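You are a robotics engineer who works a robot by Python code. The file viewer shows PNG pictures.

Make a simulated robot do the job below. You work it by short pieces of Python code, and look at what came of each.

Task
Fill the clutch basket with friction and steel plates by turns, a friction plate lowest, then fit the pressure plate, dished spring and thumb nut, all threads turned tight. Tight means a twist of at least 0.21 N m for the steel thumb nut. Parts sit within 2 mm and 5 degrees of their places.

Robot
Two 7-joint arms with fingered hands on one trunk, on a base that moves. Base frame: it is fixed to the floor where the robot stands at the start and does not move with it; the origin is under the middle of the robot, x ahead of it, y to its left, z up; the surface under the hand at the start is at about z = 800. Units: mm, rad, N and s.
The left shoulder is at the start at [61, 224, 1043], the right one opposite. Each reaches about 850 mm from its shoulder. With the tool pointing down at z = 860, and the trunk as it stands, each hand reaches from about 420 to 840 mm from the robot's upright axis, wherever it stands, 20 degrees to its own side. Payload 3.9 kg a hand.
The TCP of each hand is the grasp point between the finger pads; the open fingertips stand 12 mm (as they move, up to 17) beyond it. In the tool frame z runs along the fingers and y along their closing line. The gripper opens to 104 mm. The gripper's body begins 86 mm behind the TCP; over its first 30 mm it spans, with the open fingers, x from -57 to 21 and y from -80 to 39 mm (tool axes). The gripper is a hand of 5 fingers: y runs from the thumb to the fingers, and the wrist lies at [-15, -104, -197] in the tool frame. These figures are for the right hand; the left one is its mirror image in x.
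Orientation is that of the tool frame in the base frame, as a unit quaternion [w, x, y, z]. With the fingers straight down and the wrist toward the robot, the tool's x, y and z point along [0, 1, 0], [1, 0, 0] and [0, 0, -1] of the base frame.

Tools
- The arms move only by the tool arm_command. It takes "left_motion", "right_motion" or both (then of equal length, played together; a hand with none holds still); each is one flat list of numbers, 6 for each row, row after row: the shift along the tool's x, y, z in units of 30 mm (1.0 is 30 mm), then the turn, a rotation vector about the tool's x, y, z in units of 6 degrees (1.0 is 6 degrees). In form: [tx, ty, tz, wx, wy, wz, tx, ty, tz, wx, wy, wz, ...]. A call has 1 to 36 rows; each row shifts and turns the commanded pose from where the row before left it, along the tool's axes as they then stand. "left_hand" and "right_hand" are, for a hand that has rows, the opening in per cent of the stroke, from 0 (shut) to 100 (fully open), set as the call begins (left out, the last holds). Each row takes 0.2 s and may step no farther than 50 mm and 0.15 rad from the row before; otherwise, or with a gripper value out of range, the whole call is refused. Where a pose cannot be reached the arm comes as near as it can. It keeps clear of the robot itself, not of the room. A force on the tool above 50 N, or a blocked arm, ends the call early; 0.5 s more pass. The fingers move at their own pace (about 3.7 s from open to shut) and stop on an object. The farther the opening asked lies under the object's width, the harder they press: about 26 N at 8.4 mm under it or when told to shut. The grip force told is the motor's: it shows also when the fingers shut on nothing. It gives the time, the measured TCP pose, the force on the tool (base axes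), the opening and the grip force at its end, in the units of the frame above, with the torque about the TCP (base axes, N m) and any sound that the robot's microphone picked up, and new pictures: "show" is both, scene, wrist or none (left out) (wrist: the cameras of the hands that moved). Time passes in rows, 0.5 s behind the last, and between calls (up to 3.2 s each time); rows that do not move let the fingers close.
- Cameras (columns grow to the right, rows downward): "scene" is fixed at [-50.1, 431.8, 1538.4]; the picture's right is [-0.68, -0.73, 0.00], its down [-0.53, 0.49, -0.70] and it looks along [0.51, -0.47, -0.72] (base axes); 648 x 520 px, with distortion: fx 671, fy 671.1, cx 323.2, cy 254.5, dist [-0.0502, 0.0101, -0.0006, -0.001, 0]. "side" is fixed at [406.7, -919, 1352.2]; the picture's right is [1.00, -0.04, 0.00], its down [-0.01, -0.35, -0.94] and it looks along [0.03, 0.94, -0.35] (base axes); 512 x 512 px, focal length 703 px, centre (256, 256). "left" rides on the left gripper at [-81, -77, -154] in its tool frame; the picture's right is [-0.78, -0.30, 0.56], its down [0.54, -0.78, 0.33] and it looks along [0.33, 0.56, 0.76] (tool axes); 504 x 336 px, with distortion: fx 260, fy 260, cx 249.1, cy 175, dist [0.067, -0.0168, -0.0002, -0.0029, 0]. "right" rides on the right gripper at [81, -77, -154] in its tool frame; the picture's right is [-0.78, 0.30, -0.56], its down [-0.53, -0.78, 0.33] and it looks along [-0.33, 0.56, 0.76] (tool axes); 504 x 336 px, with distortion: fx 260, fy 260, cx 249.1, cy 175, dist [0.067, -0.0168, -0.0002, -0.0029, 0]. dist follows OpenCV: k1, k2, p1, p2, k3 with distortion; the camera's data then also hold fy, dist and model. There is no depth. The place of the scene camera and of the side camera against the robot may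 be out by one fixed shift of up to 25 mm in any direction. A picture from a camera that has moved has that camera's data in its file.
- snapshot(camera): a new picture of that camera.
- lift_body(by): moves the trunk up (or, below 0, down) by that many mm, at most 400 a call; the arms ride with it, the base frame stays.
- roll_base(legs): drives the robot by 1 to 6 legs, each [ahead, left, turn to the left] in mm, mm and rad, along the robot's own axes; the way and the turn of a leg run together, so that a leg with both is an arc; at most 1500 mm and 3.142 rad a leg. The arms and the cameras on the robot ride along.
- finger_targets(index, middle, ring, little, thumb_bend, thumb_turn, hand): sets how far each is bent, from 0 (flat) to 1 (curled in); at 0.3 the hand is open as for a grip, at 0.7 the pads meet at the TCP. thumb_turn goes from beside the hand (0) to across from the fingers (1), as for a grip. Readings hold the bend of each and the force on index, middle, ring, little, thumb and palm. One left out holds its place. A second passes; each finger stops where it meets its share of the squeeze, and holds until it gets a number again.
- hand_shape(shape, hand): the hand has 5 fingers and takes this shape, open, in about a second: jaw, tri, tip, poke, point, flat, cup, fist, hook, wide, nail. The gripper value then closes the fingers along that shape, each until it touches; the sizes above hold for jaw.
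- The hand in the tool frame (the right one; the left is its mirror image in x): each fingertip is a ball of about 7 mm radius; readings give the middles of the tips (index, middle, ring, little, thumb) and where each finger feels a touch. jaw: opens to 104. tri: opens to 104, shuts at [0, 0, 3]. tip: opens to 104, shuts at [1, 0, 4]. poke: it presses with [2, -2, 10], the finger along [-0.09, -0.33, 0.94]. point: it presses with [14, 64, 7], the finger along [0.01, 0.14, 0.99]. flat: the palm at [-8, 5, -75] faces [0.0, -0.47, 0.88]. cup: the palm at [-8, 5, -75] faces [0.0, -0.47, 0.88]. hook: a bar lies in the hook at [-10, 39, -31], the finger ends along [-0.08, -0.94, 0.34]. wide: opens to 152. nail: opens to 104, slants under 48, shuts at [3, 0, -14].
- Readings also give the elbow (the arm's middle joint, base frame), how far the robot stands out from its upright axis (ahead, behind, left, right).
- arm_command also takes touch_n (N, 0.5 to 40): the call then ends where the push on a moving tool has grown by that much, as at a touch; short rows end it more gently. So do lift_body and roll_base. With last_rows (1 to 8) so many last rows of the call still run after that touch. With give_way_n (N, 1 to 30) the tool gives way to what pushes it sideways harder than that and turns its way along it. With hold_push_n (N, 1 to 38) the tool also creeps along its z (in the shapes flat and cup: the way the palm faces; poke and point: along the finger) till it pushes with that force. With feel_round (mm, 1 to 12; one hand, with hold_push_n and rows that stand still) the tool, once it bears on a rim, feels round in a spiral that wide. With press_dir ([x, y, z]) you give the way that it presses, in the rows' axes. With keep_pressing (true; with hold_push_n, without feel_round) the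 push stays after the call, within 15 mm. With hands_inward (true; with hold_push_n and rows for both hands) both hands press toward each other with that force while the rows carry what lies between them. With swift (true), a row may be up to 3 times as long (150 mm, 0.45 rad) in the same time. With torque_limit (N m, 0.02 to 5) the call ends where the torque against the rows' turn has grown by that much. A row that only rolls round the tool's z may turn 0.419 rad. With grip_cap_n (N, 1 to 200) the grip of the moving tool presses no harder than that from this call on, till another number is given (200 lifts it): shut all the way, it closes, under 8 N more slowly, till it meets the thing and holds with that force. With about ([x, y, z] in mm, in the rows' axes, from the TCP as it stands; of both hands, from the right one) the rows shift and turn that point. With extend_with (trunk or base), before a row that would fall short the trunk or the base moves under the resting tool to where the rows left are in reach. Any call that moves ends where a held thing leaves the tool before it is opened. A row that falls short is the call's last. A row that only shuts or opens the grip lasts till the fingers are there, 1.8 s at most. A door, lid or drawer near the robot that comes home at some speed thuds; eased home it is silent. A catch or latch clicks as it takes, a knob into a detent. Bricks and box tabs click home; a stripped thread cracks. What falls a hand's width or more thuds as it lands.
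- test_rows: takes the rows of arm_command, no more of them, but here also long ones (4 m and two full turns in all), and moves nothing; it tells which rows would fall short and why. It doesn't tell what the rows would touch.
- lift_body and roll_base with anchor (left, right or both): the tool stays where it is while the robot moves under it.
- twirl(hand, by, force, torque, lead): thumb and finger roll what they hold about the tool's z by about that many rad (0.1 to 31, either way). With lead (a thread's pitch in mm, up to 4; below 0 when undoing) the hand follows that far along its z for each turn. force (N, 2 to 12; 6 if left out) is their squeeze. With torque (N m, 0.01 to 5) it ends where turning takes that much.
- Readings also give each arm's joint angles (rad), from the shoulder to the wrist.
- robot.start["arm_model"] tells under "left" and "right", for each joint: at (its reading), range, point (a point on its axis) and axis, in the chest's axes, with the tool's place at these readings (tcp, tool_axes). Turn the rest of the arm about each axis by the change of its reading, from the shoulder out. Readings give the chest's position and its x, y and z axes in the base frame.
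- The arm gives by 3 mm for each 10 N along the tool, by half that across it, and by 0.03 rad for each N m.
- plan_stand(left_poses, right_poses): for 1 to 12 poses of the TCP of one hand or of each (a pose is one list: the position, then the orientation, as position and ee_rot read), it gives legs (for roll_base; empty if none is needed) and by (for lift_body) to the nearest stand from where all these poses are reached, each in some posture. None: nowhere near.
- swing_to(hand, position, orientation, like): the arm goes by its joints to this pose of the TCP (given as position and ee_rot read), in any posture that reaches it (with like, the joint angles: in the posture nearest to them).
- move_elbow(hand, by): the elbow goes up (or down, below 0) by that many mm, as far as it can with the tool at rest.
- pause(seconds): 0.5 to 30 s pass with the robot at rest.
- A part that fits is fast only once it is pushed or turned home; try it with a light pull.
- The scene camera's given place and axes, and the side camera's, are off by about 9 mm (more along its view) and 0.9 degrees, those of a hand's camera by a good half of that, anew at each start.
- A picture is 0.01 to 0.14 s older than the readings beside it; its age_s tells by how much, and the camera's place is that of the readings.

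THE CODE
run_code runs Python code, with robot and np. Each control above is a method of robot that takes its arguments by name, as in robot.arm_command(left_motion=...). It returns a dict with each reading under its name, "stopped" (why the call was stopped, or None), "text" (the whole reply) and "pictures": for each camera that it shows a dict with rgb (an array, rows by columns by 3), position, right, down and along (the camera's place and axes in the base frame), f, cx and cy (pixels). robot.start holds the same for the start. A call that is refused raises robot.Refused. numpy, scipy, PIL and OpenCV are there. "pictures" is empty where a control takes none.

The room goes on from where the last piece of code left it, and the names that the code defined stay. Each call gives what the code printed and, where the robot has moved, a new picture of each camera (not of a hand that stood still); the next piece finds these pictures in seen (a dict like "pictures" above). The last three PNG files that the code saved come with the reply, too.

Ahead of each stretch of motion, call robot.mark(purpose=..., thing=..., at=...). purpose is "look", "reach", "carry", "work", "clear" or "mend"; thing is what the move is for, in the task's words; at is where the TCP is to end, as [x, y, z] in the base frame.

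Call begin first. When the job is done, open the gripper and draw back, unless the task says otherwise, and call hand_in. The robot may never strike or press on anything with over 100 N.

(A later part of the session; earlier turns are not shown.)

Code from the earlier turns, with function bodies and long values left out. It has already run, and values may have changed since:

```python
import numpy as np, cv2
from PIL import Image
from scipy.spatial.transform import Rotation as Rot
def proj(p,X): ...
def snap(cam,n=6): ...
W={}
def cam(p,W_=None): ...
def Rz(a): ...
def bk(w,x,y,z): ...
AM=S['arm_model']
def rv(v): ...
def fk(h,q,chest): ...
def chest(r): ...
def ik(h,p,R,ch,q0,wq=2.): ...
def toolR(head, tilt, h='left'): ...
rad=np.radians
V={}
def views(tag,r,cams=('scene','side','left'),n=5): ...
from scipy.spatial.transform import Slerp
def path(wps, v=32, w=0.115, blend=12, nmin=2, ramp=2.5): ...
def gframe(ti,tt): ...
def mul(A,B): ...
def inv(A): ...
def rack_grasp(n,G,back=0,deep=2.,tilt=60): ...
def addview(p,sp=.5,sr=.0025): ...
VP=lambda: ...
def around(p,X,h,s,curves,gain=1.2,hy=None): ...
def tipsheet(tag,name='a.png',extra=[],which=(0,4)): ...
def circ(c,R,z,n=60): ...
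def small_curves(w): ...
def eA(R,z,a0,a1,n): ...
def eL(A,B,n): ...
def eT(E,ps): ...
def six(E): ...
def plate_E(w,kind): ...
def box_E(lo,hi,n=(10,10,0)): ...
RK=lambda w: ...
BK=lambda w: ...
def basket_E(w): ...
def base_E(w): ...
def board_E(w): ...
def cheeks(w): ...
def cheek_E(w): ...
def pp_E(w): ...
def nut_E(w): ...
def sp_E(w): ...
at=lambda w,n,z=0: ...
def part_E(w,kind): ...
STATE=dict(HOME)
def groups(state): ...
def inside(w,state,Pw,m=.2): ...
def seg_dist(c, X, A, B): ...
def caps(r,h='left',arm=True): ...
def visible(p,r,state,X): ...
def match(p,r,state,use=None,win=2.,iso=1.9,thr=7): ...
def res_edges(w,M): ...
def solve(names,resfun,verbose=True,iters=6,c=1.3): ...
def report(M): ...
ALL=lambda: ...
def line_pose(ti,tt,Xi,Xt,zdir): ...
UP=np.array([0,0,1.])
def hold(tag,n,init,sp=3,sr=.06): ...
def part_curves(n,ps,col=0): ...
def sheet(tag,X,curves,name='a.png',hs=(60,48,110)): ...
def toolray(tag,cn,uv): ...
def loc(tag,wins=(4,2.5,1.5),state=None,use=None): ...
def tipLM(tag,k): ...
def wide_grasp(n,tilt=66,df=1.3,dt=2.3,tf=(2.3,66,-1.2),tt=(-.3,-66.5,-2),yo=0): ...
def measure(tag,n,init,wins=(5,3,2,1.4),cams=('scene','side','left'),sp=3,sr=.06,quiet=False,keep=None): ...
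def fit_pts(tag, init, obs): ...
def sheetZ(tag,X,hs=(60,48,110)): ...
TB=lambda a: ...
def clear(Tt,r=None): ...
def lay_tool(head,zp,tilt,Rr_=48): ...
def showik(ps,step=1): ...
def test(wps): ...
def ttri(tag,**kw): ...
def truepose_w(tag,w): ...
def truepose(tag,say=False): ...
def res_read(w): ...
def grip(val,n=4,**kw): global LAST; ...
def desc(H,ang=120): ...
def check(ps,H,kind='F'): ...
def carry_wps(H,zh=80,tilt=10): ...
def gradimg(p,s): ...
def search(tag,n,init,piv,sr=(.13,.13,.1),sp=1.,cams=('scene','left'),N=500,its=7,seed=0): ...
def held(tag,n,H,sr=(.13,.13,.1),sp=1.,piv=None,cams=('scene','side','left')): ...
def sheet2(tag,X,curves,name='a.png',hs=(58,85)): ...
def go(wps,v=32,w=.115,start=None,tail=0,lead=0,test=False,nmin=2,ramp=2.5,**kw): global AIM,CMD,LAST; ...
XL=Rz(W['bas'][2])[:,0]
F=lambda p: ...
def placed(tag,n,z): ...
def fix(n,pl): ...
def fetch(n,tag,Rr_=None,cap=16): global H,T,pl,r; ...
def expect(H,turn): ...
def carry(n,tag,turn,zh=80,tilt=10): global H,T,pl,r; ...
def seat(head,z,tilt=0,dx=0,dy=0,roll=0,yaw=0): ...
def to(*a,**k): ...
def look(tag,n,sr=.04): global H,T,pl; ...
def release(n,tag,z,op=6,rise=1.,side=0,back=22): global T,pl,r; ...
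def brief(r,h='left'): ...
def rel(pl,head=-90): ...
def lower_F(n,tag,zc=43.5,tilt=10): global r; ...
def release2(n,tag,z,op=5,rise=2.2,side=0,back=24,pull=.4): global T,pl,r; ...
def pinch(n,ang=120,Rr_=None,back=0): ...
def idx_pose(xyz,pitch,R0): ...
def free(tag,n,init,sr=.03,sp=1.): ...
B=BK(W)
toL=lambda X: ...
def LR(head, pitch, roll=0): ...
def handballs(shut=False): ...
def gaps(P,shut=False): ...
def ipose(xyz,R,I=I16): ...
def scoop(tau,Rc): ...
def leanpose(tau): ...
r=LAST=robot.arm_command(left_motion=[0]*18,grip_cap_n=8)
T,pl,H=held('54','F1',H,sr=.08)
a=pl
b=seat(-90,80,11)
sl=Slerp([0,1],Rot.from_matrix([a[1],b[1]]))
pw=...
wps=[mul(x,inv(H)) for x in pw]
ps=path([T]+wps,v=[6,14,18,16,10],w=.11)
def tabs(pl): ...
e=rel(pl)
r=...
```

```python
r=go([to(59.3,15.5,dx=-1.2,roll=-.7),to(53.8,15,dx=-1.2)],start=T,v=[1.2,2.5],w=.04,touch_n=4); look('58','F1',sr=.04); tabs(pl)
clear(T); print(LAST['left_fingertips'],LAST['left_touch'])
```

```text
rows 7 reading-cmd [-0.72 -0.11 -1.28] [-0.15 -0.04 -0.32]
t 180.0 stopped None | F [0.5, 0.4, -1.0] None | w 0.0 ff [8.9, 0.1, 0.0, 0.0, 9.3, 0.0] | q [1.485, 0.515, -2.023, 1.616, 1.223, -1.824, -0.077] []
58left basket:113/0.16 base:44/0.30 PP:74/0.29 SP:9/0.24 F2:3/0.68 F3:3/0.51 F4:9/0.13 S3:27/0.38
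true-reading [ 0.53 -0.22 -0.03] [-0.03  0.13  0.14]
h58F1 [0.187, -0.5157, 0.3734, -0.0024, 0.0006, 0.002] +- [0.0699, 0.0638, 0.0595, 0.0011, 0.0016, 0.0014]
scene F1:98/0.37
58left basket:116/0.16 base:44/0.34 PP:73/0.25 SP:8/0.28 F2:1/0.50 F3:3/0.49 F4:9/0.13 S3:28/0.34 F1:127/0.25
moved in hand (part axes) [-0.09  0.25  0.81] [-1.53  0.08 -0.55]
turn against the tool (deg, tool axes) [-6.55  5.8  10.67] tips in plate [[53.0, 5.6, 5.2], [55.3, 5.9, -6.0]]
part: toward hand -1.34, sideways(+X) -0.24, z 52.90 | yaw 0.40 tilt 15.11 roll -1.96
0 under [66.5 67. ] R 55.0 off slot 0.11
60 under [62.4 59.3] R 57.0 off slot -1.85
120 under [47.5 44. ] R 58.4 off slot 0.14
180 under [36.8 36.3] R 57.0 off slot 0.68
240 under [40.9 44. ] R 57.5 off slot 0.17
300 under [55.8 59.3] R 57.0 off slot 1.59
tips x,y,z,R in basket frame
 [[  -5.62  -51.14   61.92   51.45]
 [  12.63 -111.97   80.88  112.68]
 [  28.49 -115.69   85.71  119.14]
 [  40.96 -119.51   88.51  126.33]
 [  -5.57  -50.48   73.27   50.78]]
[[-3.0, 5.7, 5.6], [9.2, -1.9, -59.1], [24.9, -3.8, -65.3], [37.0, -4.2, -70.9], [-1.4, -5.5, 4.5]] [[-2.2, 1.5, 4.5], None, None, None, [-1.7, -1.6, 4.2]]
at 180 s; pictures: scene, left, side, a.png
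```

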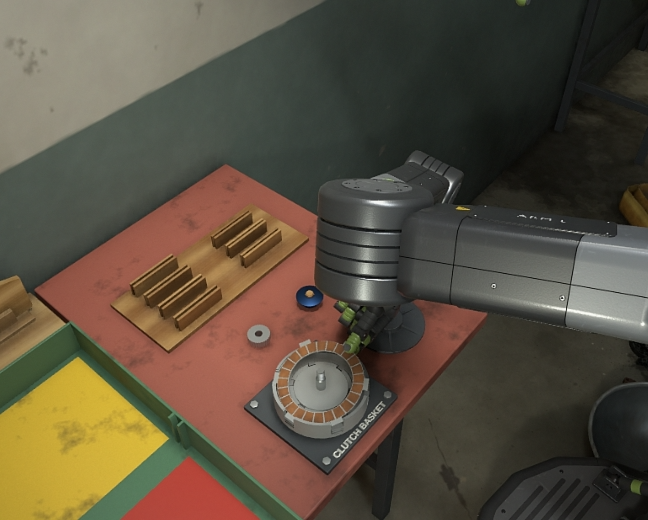

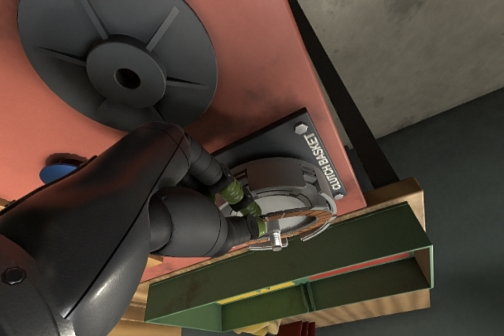

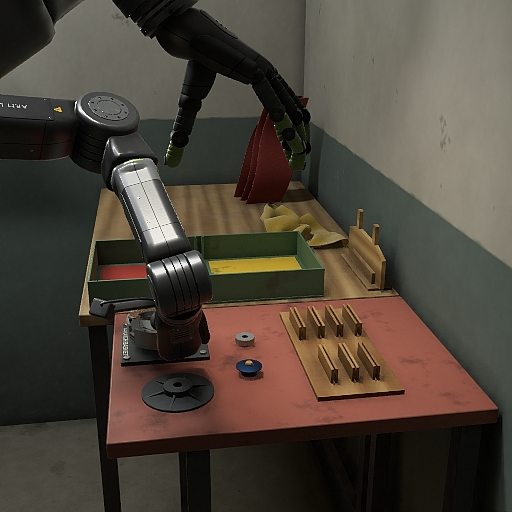

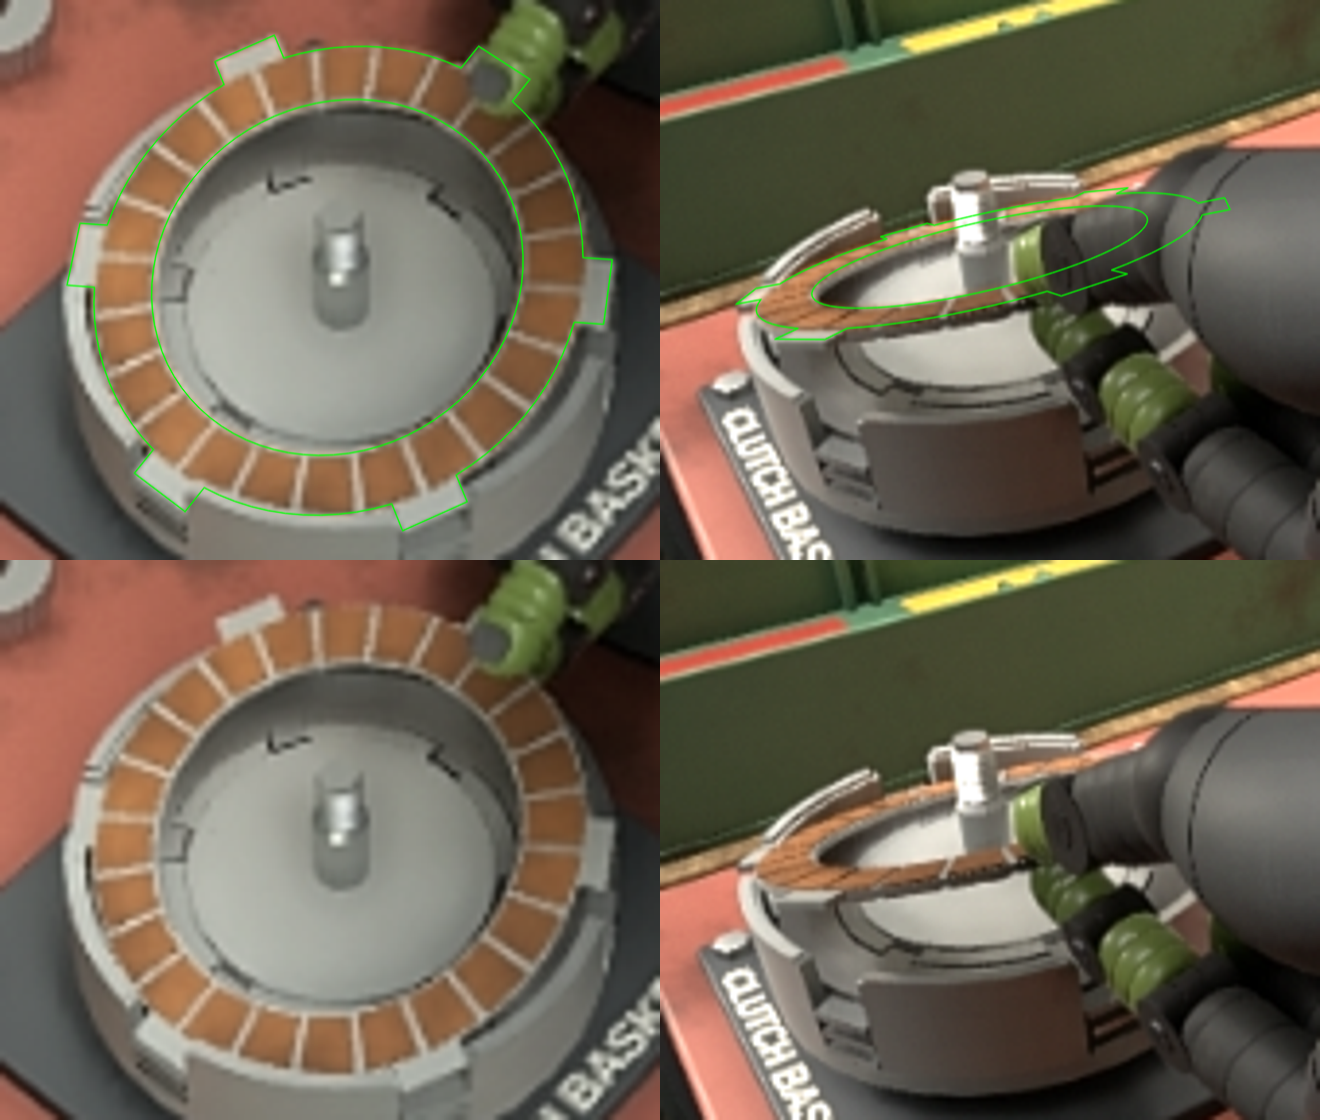

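```python
I7=np.array([-1.6,10.2,4.2])
R1=rv(-XL*rad(5))@T[1]; R2=rv(-XL*rad(19))@T[1]
wps=[ipose((-5.6,-52.2,60.8),R1,I7),ipose((-5.5,-54.8,57.3),R2,I7)]
robot.mark(purpose='carry',thing='friction plate',at=F(wps[-1][0]))
r=go(wps,start=T,v=[1.2,3],w=.07,left_hand=7); brief(r); views('59',r)
T,pl=free('59','F1',seat(-90,50.5,12.5,dx=-.6)); tabs(pl); clear(T); desc(mul(inv(T),pl),0); print(r['left_fingertips'])
```

```text
rows 10 reading-cmd [-1.74  0.35 -1.81] [-0.01  0.06 -0.28]
t 182.3 stopped None | F [-0.3, -0.1, 0.0] None | w 6.8 ff [0.2, 0.0, 0.0, 0.1, 0.0, 0.1] | q [1.529, 0.726, -1.925, 1.768, 1.276, -1.611, -0.159] []
59left basket:133/0.12 base:35/0.17 board:21/0.12 PP:84/0.29 F2:2/0.88 F4:4/0.02 S3:30/0.41
true-reading [ 1.51 -0.55 -0.21] [0.12 0.   0.02]
h59F1 [0.7594, 0.3309, -0.0128, -0.0039, 0.0038, 0.0056] +- [0.0719, 0.0956, 0.0908, 0.0013, 0.0015, 0.0015]
scene F1:41/0.31
side F1:17/0.35
59left basket:131/0.12 base:35/0.19 board:20/0.09 PP:84/0.28 F2:2/0.88 F4:4/0.06 S3:29/0.41 F1:152/0.21
part: toward hand -1.60, sideways(+X) 0.23, z 49.81 | yaw 0.16 tilt 12.15 roll -0.14
0 under [60.7 60.8] R 55.4 off slot 0.40
60 under [56.1 53.5] R 56.8 off slot -1.46
120 under [43.9 41.2] R 58.2 off slot -0.55
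180 under [36.4 36.3] R 58.0 off slot -0.07
240 under [41.  43.6] R 58.5 off slot 0.59
300 under [53.2 55.9] R 57.3 off slot 1.95
tips x,y,z,R in basket frame
 [[ -4.72 -55.21  55.9   55.41]
 [  7.85 -92.2   93.28  92.53]
 [ 24.88 -95.63 101.44  98.81]
 [ 37.78 -97.7  107.32 104.76]
 [ -6.39 -45.16  77.04  45.61]]
turn against the tool (deg, tool axes) [14.97  7.41  7.61] tips in plate [[56.8, 5.1, 6.0], [51.4, 6.8, -16.8]]
[[-1.0, 11.2, 3.9], [8.1, -3.6, -47.3], [24.9, -6.8, -56.0], [37.7, -9.2, -62.0], [0.7, -12.2, 3.2]]
at 182 s; pictures: scene, left, side, a.png
```

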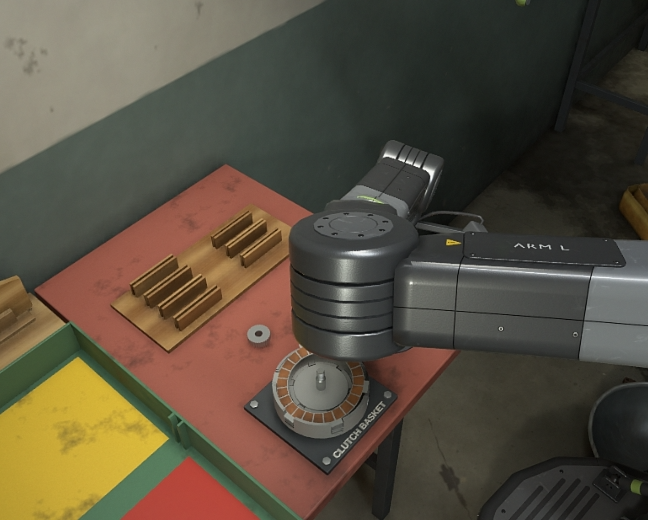

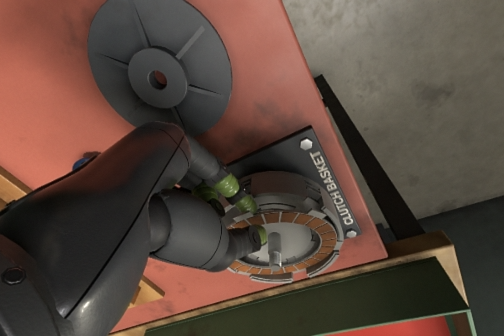

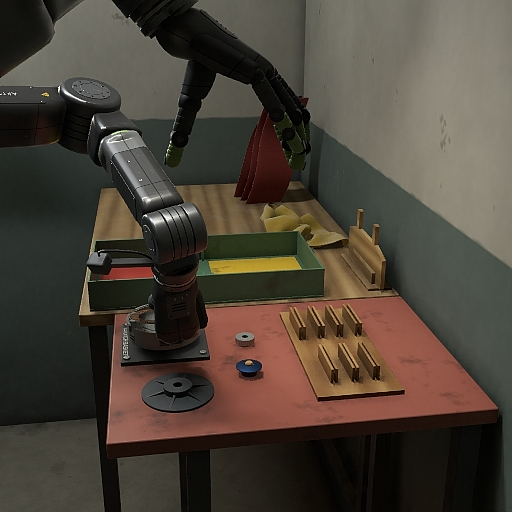

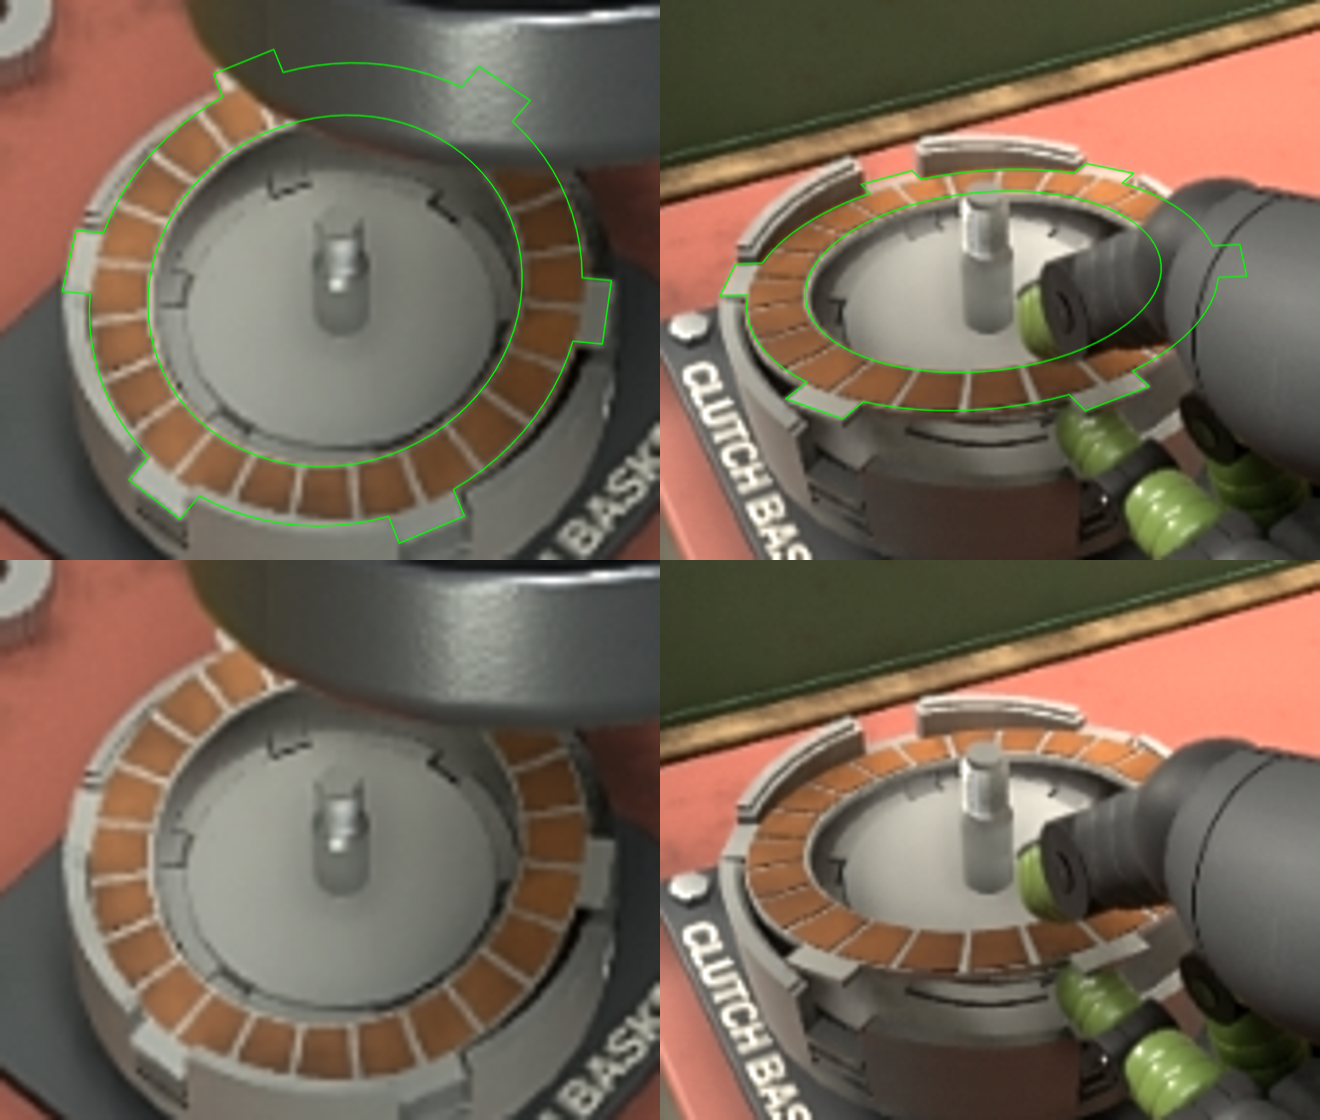

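```python
I7=np.array([-1.,11.2,3.9])
wps=[ipose((-5,-62,55.7),T[1],I7),ipose((-5,-73,55.7),rv(-XL*rad(4))@T[1],I7)]
robot.mark(purpose='clear',thing='friction plate',at=F(wps[-1][0]))
r=go(wps,start=T,v=[3.5,5],w=.07); brief(r); views('60',r)
T,pl=placed('60','F1',38.7); tabs(pl); clear(T)
```

```text
rows 7 reading-cmd [-2.02  0.32 -0.69] [-0.12  0.05 -0.37]
t 184.0 stopped None | F [-0.5, -0.5, -0.7] None | w 5.7 ff [0.1, 0.0, 0.1, 0.0, 0.1, 0.0] | q [1.522, 0.728, -1.888, 1.777, 1.3, -1.578, -0.161] []
60left basket:160/0.14 base:40/0.24 board:32/0.06 PP:81/0.32 F2:1/0.35 S3:25/0.32
true-reading [ 1.68  0.15 -0.75] [ 0.24 -0.09  0.06]
h60F1 [-0.1701, -0.5819, 0.2322, -0.0003, -0.0053, -0.0001] +- [0.0838, 0.0888, 0.1119, 0.0025, 0.0019, 0.0019]
scene F1:45/0.21
side F1:13/0.17
60left basket:156/0.13 base:40/0.24 board:33/0.06 PP:81/0.31 F2:1/0.35 S3:44/0.39 F1:75/0.20
part: toward hand 0.56, sideways(+X) -0.24, z 38.93 | yaw -0.01 tilt 0.05 roll 0.30
0 under [37.7 37.6] R 58.6 off slot -0.23
60 under [37.4 37.4] R 58.5 off slot 0.35
120 under [37.3 37.4] R 57.9 off slot 0.58
180 under [37.5 37.6] R 57.4 off slot 0.22
240 under [37.8 37.9] R 57.5 off slot -0.37
300 under [37.9 37.9] R 58.1 off slot -0.60
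tips x,y,z,R in basket frame
 [[  -4.71  -71.9    56.4    72.06]
 [   7.55 -106.67   96.17  106.93]
 [  24.56 -109.53  104.57  112.25]
 [  37.45 -111.2   110.62  117.34]
 [  -6.62  -60.86   76.67   61.22]]
at 184 s; pictures: scene, left, side, a.png
```

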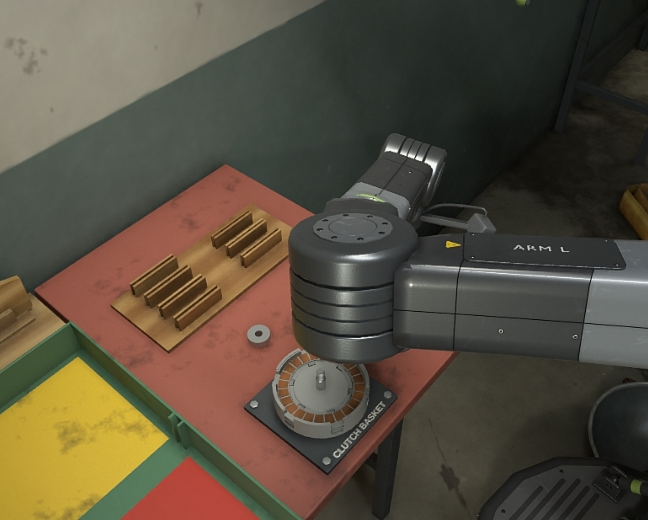

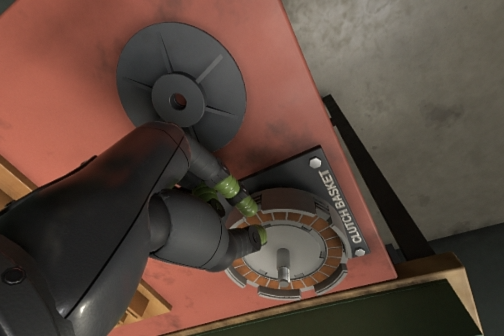

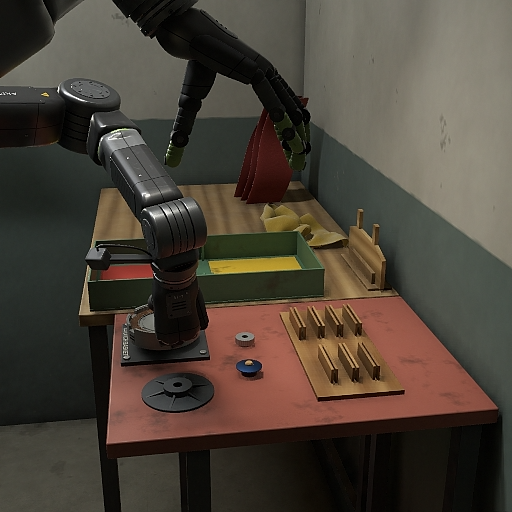

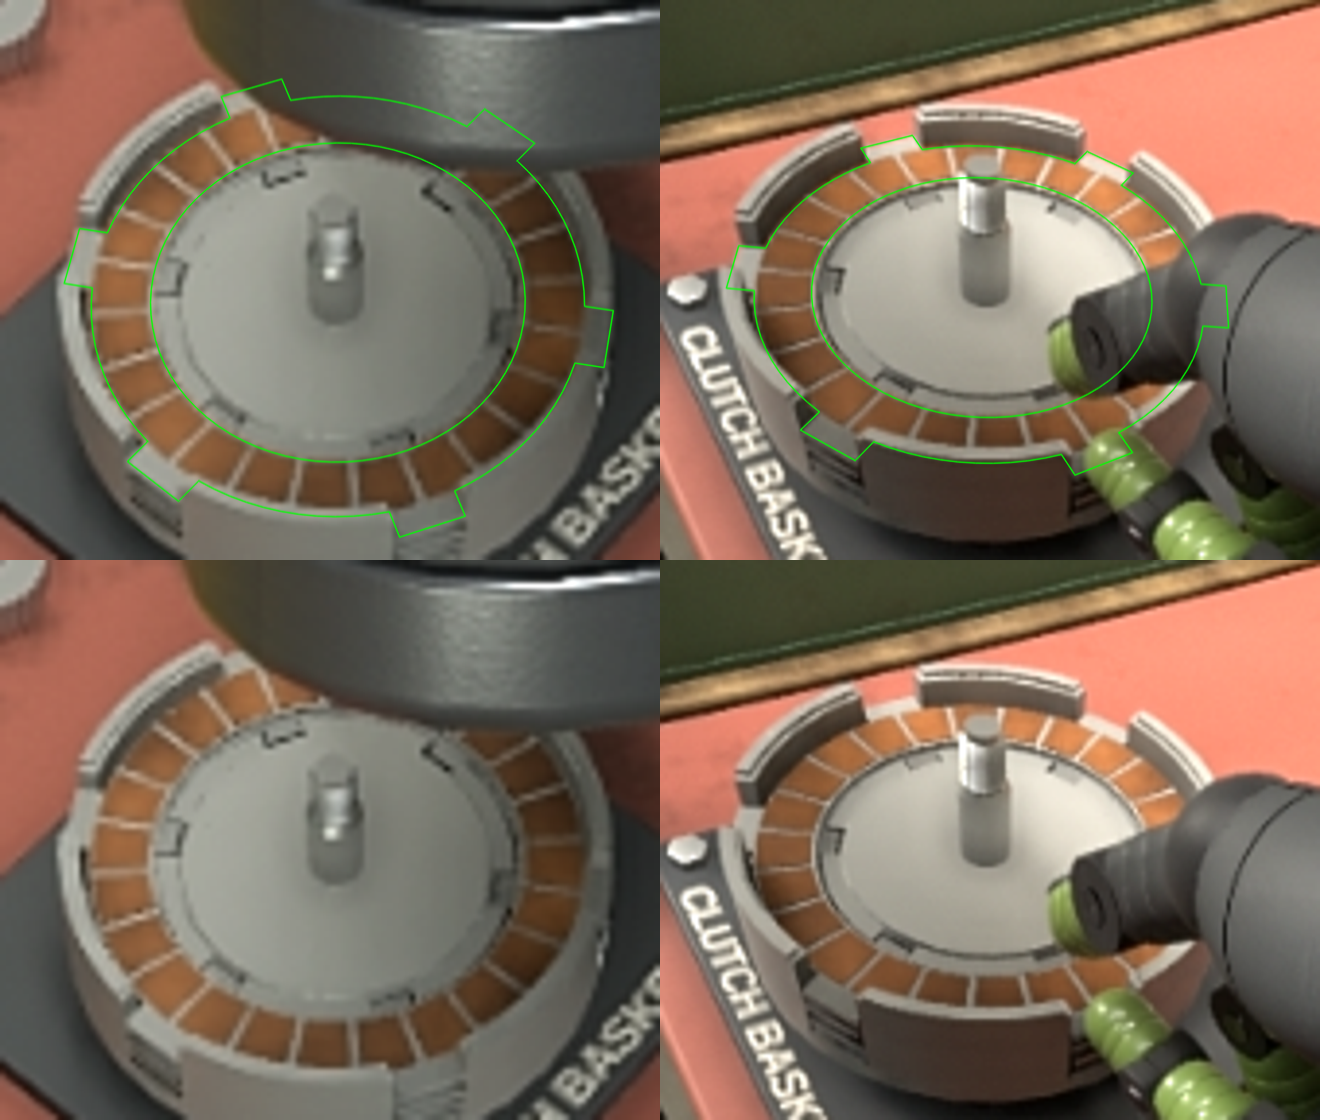

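```python
fix('F1',seat(-90,38.8,dx=.5,dy=-.2))
for n in ('F2','F3','S2','F4'): STATE.pop(n,None)
zt=W['zt'][0]
hi={c:snap(c,24) for c in ('scene','side')}
def tiles(X,items,name,curves):
    rows=[]
    for cv in (curves,[]):
        rows.append(np.hstack([cv2.resize(around(p,X,h,200/h,cv,gain=g)[0],(400,400)) for p,h,g in items]))
    Image.fromarray(np.vstack(rows)).save(name)
sc_=small_curves(W)
tiles(np.r_[W['peg'][:2],zt+12],[(V['56']['scene'],20,1.6),(hi['side'],18,1.8),(V['50']['left'],32,1.6),(V['55']['left'],32,1.6)],'a.png',sc_)
tiles(np.r_[W['nut'][:2],zt+8],[(hi['scene'],18,1.4),(hi['side'],16,1.7),(V['53']['left'],26,1.3),(V['51']['left'],26,1.3)],'b.png',sc_)
tiles(np.r_[W['pp'][:2],zt+8],[(hi['side'],40,2.2),(V['60']['left'],72,1.8),(V['53']['left'],75,1.6),(V['58']['left'],90,1.8)],'c.png',sc_)
```

```text
at 184 s; pictures: a.png, b.png, c.png
```

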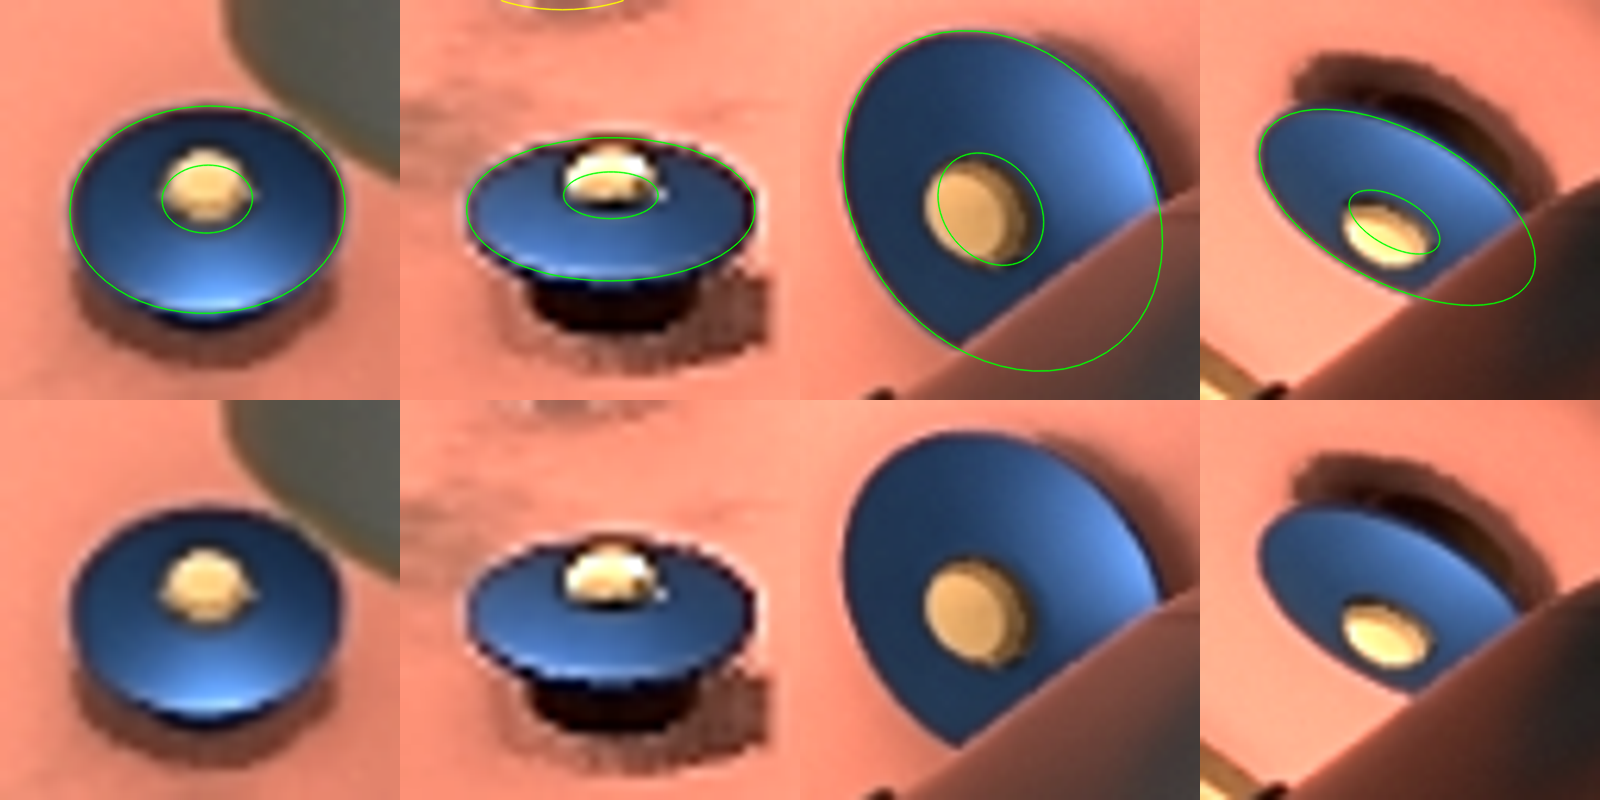

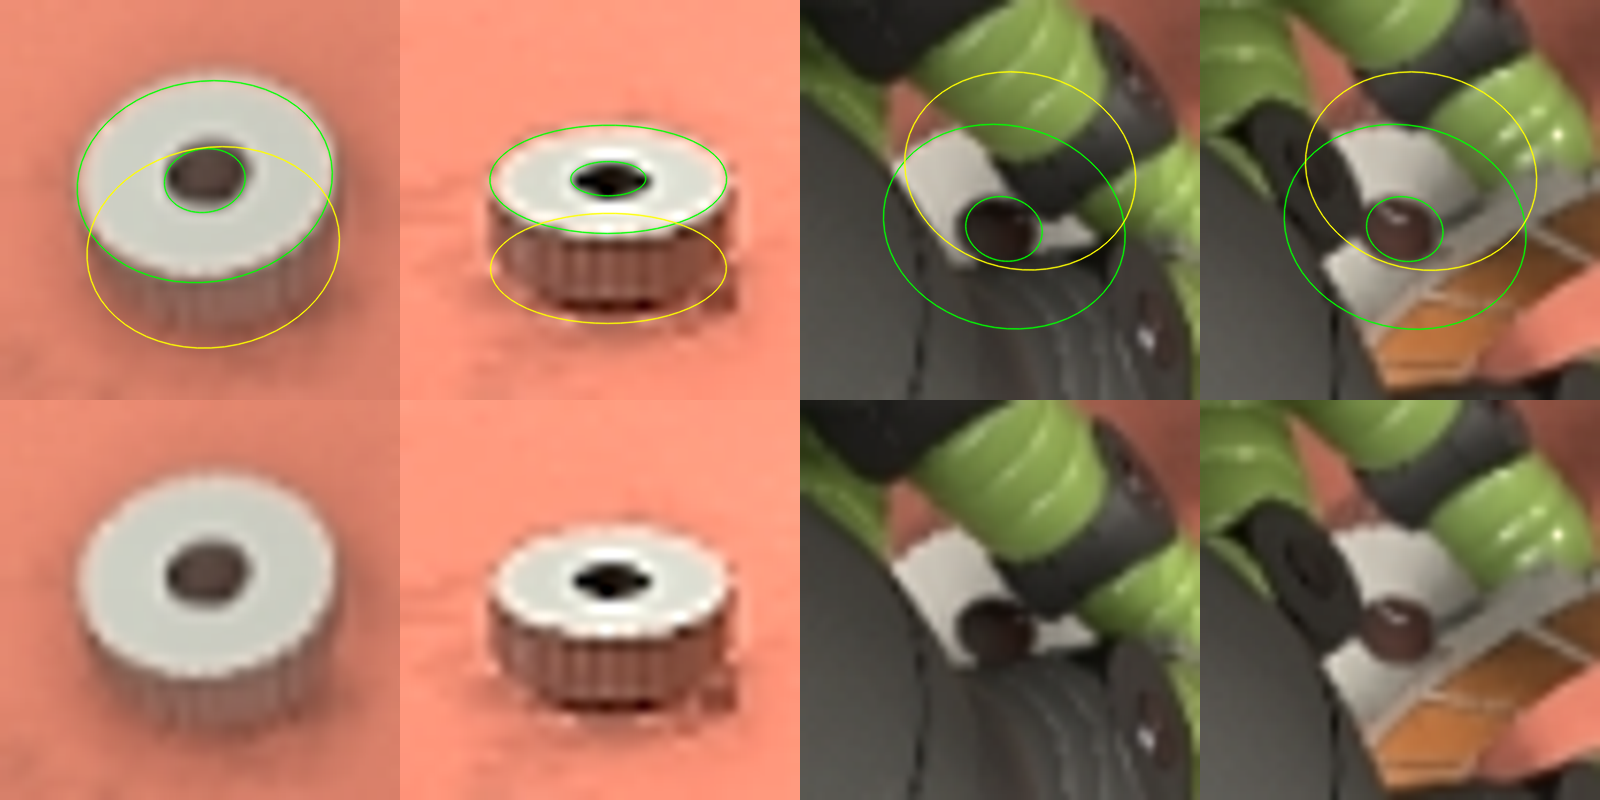

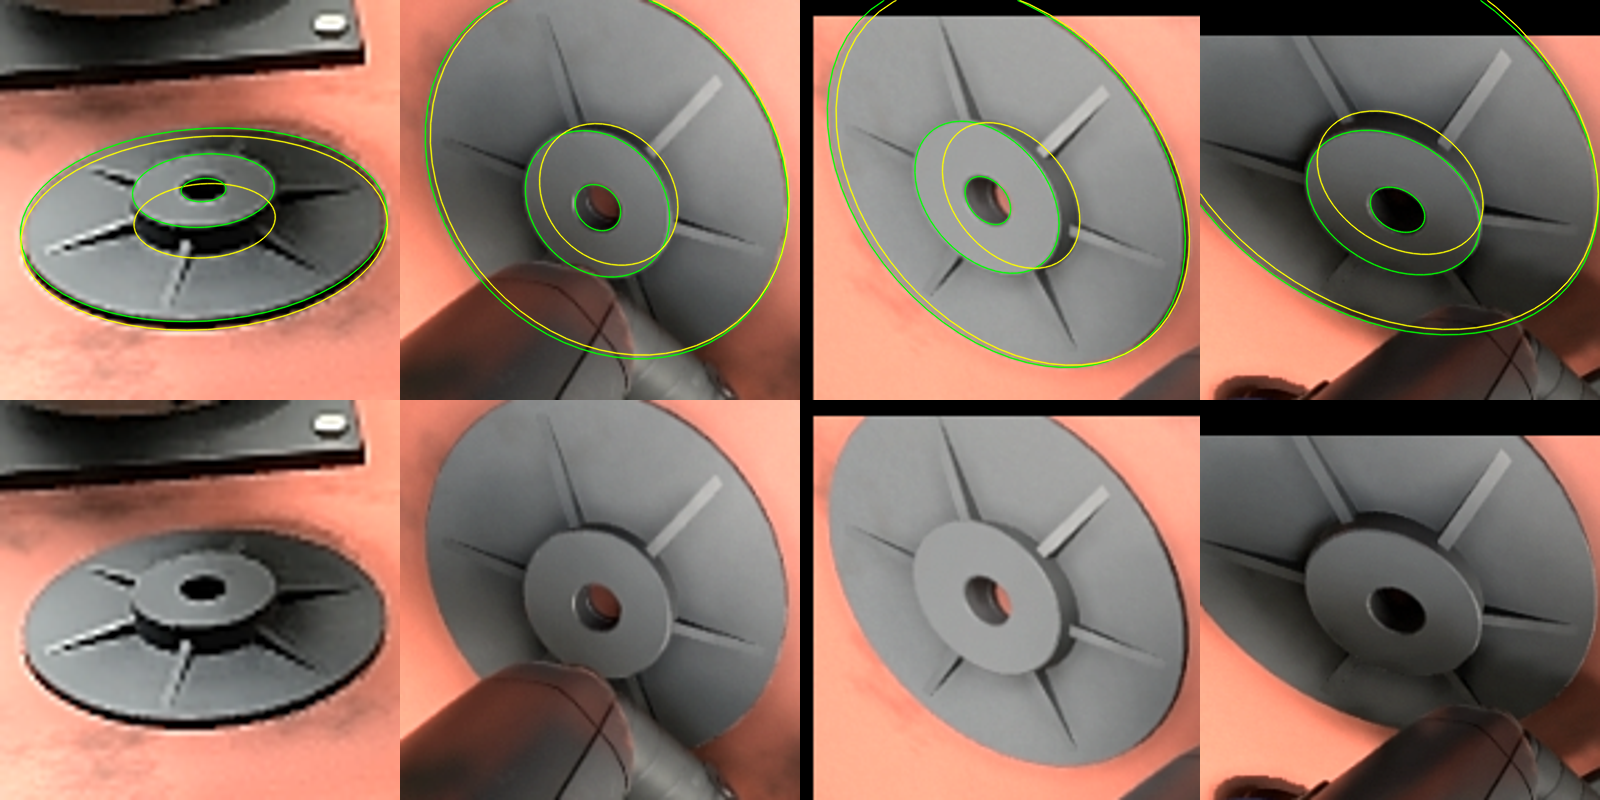

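```python
p=V['53']['left']; q=cam(p)
def rect(p,c,z,h,s=6,g=1.6):
    a=(np.arange(2*h*s)+.5)/s-h; X,Y=np.meshgrid(a,-a); P=np.r_[c[:2],zt+z]+np.c_[X.ravel(),Y.ravel(),0*X.ravel()]@B[1].T
    uv=proj(cam(p),P).reshape(len(a),len(a),2).astype(np.float32); return np.clip(cv2.remap(p['rgb'],uv,None,cv2.INTER_CUBIC)*g,0,255).astype(np.uint8)
Image.fromarray(np.hstack([rect(V['53']['left'],W['pp'],5,58),rect(V['60']['left'],W['pp'],5,58,g=2)])).save('a.png')
cv=[(circ(W['pp'],20.5,zt+z),i) for i,z in enumerate((4,6))]
tiles(np.r_[W['pp'][:2],zt+8],[(hi['side'],18,2.4),(V['57']['left'],48,2.2),(V['53']['left'],36,1.6),(V['49']['left'],50,1.8)],'c.png',cv)
print(np.array(AM['left']['range']))
def DR(head): return toolR(W['bas'][2]+rad(head),0)
sc_cam=cam(hi['scene'])['position']
for hd in (-90,-70,-50,-30,-10,10):
    q=np.array(LAST['left_joint angles']); print('head',hd)
    for nm,X in (('pp',(14,-160,15)),('bas',(0,0,90)),('bas',(0,0,60)),('sp',(125,-120,16)),('nut',(132,-22,12))):
        P=bk(W,*X); q,e=ik('left',P,DR(hd),chest(LAST),q); J=fk('left',q,chest(LAST))[2]
        d=[seg_dist(sc_cam,P[None],J[a],J[b])[0].round() for a,b in((1,3),(3,5))]
        print('  ',nm,round(e,1),q,'elbow',J[3].round(),'sight',d)
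```

```text
[[-1.15  2.97]
 [-0.4   2.57]
 [-2.57  2.57]
 [ 0.03  2.51]
 [-2.86  2.86]
 [-2.01  2.01]
 [-3.    3.  ]]
head -90
   pp 0.0 [ 1.03  0.97 -1.37  1.63  1.81 -0.91 -1.04] elbow [  93.  252. 1092.] sight [np.float64(96.0), np.float64(34.0)]
   bas 0.0 [ 0.96  1.31 -1.14  1.6   2.06 -1.2  -1.36] elbow [   9.  303. 1142.] sight [np.float64(136.0), np.float64(26.0)]
   bas 0.0 [ 0.82  1.27 -1.04  1.56  2.02 -1.18 -1.39] elbow [  10.  299. 1123.] sight [np.float64(136.0), np.float64(26.0)]
   sp 0.0 [ 1.03  0.71 -1.1   1.03  1.82 -1.24 -1.36] elbow [ 146.  193. 1064.] sight [np.float64(103.0), np.float64(6.0)]
   nut 0.0 [ 1.04  0.75 -1.04  0.78  1.86 -1.38 -1.63] elbow [ 140.  204. 1072.] sight [np.float64(116.0), np.float64(12.0)]
head -70
   pp 0.0 [ 1.1   1.05 -1.52  1.78  1.57 -0.66 -0.52] elbow [  80.  266. 1112.] sight [np.float64(98.0), np.float64(20.0)]
   bas 0.0 [ 1.05  1.42 -1.3   1.75  2.01 -0.91 -1.04] elbow [ -19.  312. 1165.] sight [np.float64(149.0), np.float64(17.0)]
   bas 0.0 [ 0.91  1.39 -1.23  1.71  2.   -0.86 -1.08] elbow [ -14.  310. 1152.] sight [np.float64(144.0), np.float64(18.0)]
   sp 0.0 [ 1.03  0.84 -1.23  1.25  1.78 -0.93 -0.95] elbow [ 121.  224. 1078.] sight [np.float64(115.0), np.float64(11.0)]
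   nut 0.0 [ 0.94  0.89 -1.03  1.05  1.85 -1.1  -1.23] elbow [ 102.  237. 1071.] sight [np.float64(137.0), np.float64(6.0)]
head -50
   pp 0.0 [ 1.08  1.08 -1.54  1.92  1.06 -0.62  0.22] elbow [  71.  272. 1112.] sight [np.float64(106.0), np.float64(5.0)]
   bas 0.0 [ 1.08  1.5  -1.38  1.9   1.76 -0.68 -0.53] elbow [ -40.  316. 1178.] sight [np.float64(161.0), np.float64(5.0)]
   bas 0.0 [ 0.98  1.47 -1.37  1.86  1.75 -0.62 -0.57] elbow [ -33.  315. 1168.] sight [np.float64(153.0), np.float64(3.0)]
   sp 0.0 [ 1.08  0.93 -1.37  1.44  1.52 -0.7  -0.36] elbow [ 108.  242. 1094.] sight [np.float64(118.0), np.float64(5.0)]
   nut 0.0 [ 0.95  1.01 -1.17  1.27  1.75 -0.79 -0.75] elbow [  77.  260. 1088.] sight [np.float64(144.0), np.float64(6.0)]
head -30
   pp 0.0 [ 0.98  1.06 -1.46  2.02  0.64 -0.82  0.83] elbow [  67.  269. 1096.] sight [np.float64(116.0), np.float64(30.0)]
   bas 0.0 [ 1.02  1.54 -1.35  2.03  1.27 -0.62  0.19] elbow [ -51.  318. 1182.] sight [np.float64(168.0), np.float64(30.0)]
   bas 0.0 [ 0.94  1.5  -1.36  1.99  1.2  -0.55  0.22] elbow [ -43.  316. 1173.] sight [np.float64(160.0), np.float64(28.0)]
   sp 0.0 [ 1.03  0.94 -1.34  1.58  1.04 -0.72  0.34] elbow [  99.  246. 1088.] sight [np.float64(129.0), np.float64(28.0)]
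   nut 0.0 [ 0.96  1.07 -1.26  1.45  1.36 -0.64 -0.07] elbow [  65.  271. 1098.] sight [np.float64(149.0), np.float64(21.0)]
head -10
   pp 0.0 [ 0.96  1.   -1.45  2.07  0.44 -1.1   1.26] elbow [  80.  256. 1082.] sight [np.float64(112.0), np.float64(49.0)]
   bas 0.0 [ 1.    1.52 -1.35  2.14  0.85 -0.78  0.87] elbow [ -46.  317. 1179.] sight [np.float64(166.0), np.float64(60.0)]
   bas 0.0 [ 0.92  1.48 -1.35  2.1   0.74 -0.73  0.93] elbow [ -39.  316. 1169.] sight [np.float64(158.0), np.float64(59.0)]
   sp 0.0 [ 1.02  0.92 -1.34  1.66  0.7  -0.9   0.91] elbow [ 104.  240. 1082.] sight [np.float64(128.0), np.float64(53.0)]
   nut 0.0 [ 0.98  1.08 -1.32  1.57  0.9  -0.72  0.66] elbow [  65.  271. 1101.] sight [np.float64(147.0), np.float64(50.0)]
head 10
   pp 0.0 [ 1.01  0.89 -1.51  2.07  0.4  -1.39  1.62] elbow [ 106.  235. 1074.] sight [np.float64(93.0), np.float64(50.0)]
   bas 0.0 [ 1.05  1.45 -1.39  2.21  0.66 -1.08  1.33] elbow [ -26.  314. 1167.] sight [np.float64(154.0), np.float64(81.0)]
   bas 0.0 [ 0.95  1.41 -1.38  2.16  0.57 -1.03  1.37] elbow [ -20.  312. 1156.] sight [np.float64(147.0), np.float64(80.0)]
   sp 0.0 [ 1.04  0.85 -1.39  1.68  0.55 -1.16  1.33] elbow [ 121.  225. 1078.] sight [np.float64(115.0), np.float64(69.0)]
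   nut 0.0 [ 1.    1.03 -1.35  1.62  0.65 -0.95  1.17] elbow [  78.  263. 1096.] sight [np.float64(140.0), np.float64(74.0)]
at 184 s; pictures: a.png, c.png
```

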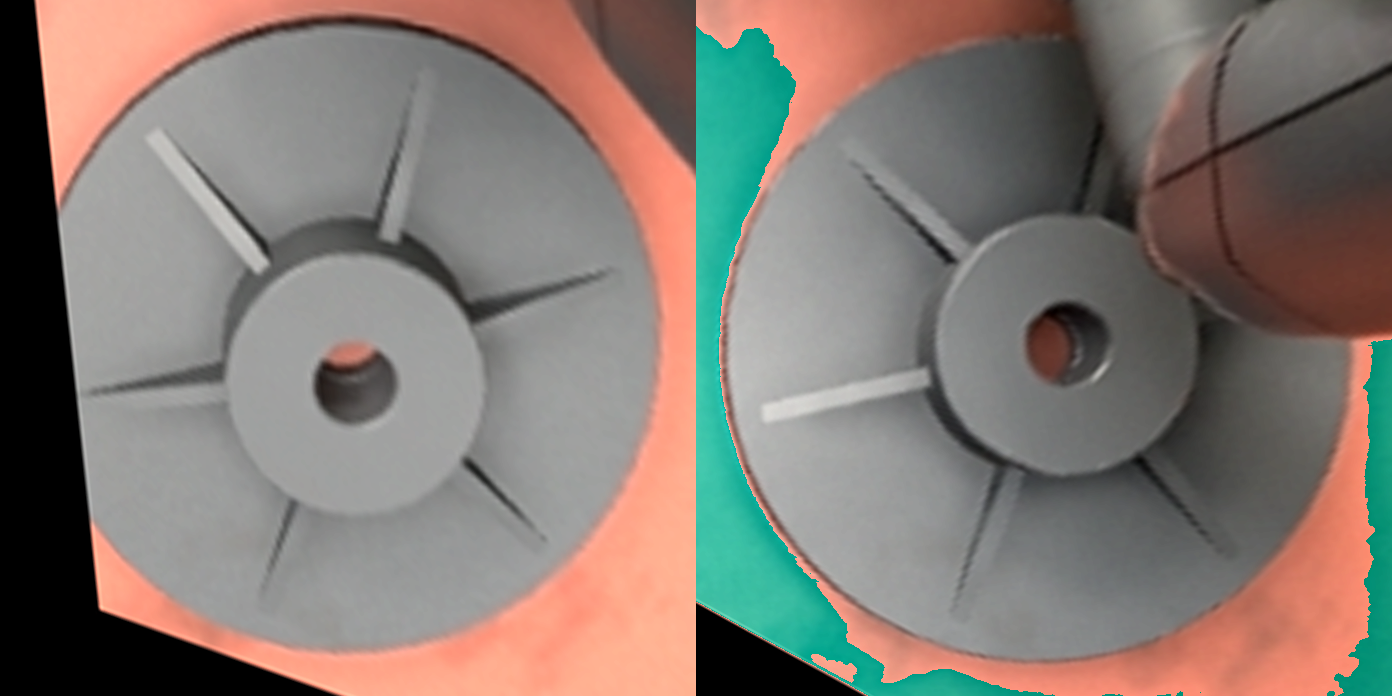

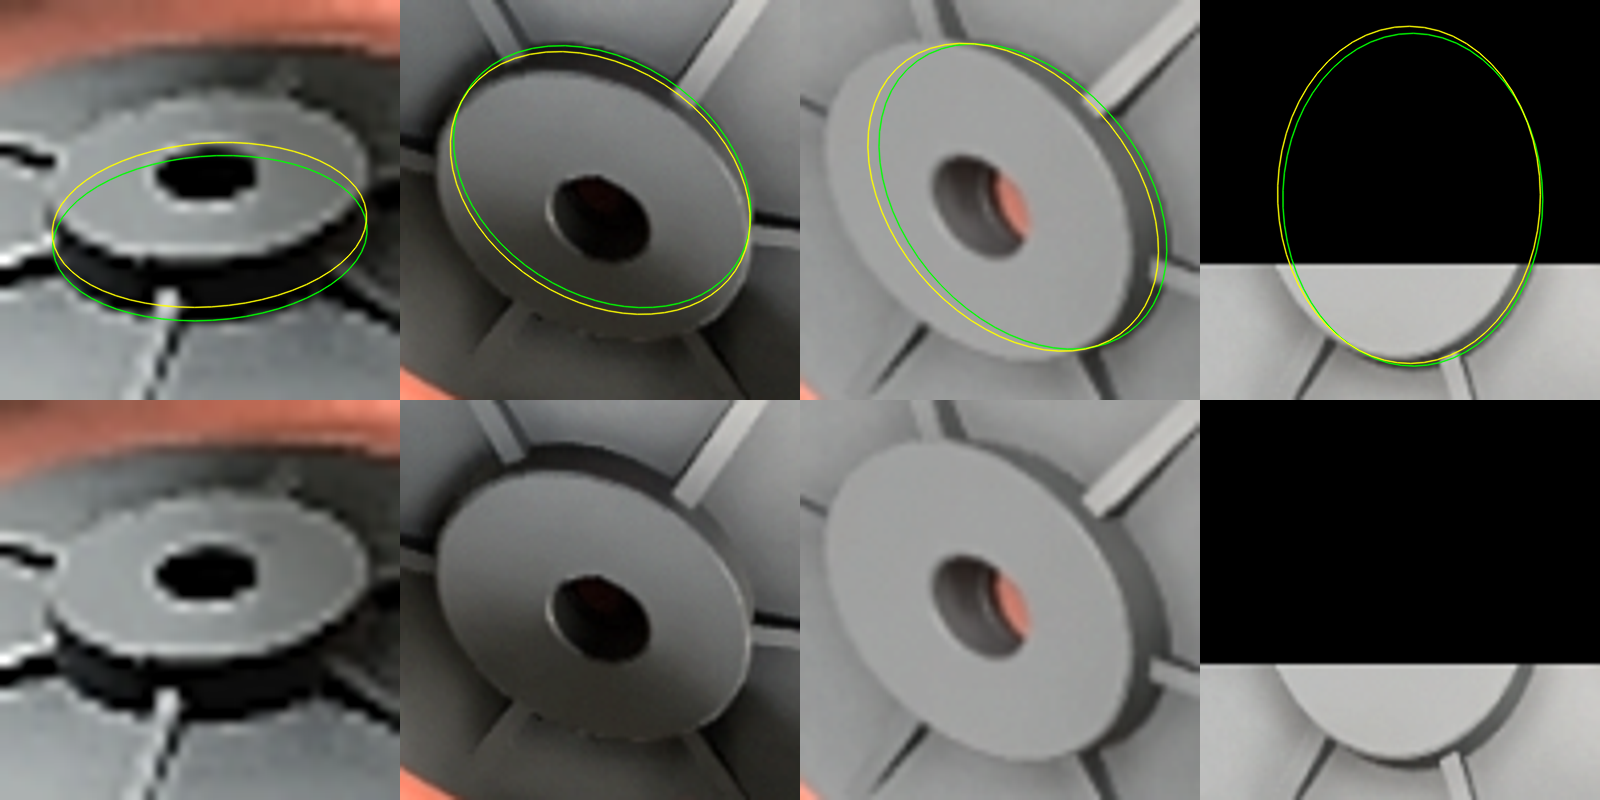

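```python
G=np.array([-.3,-.4,3.6])
def gp(xyz,head): R=DR(head); return bk(W,*xyz)-R@G,R
pp=toL(np.r_[W['pp'][:2],zt])[:2]
sl=Slerp([0,1],Rot.from_matrix([T[1],DR(-78)]))
wps=[(bk(W,8,-128,64),sl(.62).as_matrix()),(bk(W,pp[0],pp[1]+3,42),sl(.98).as_matrix()),gp((*pp,21),-78)]
robot.mark(purpose='reach',thing='pressure plate',at=F(gp((*pp,11),-78)[0]))
r=go(wps,start=T,v=[18,16,9],w=.12,left_hand=49,grip_cap_n=14); brief(r); views('61',r)
T=loc('61'); ft=np.array(r['left_fingertips'])[[0,4]]; print(ft, toL(ft@T[1].T+T[0])-[*pp,0], np.degrees(Rot.from_matrix(DR(-78).T@T[1]).as_rotvec()))
sheet('61',bk(W,*pp,12),small_curves(W),hs=(50,40,70))
```

```text
rows 13 reading-cmd [-3.25 -0.07 -1.64] [-0.12  0.04 -0.21]
t 187.0 stopped None | F [0.2, 0.2, -0.6] None | w 47.4 ff [0.0, 0.1, 0.0, 0.1, 0.1, 0.1] | q [1.21, 1.052, -1.611, 1.787, 1.719, -0.695, -0.707] []
61left PP:69/0.21 SP:31/0.09
true-reading [1.87 0.39 1.16] [ 0.05  0.26 -0.12]
[[ -0.1  31.6   4.7]
 [ -0.1 -32.3   3.6]] [[  6.19 -31.27  21.07]
 [ -7.06  31.24  22.09]] [-0.08 -0.39  0.02]
at 187 s; pictures: scene, left, side, a.png
```

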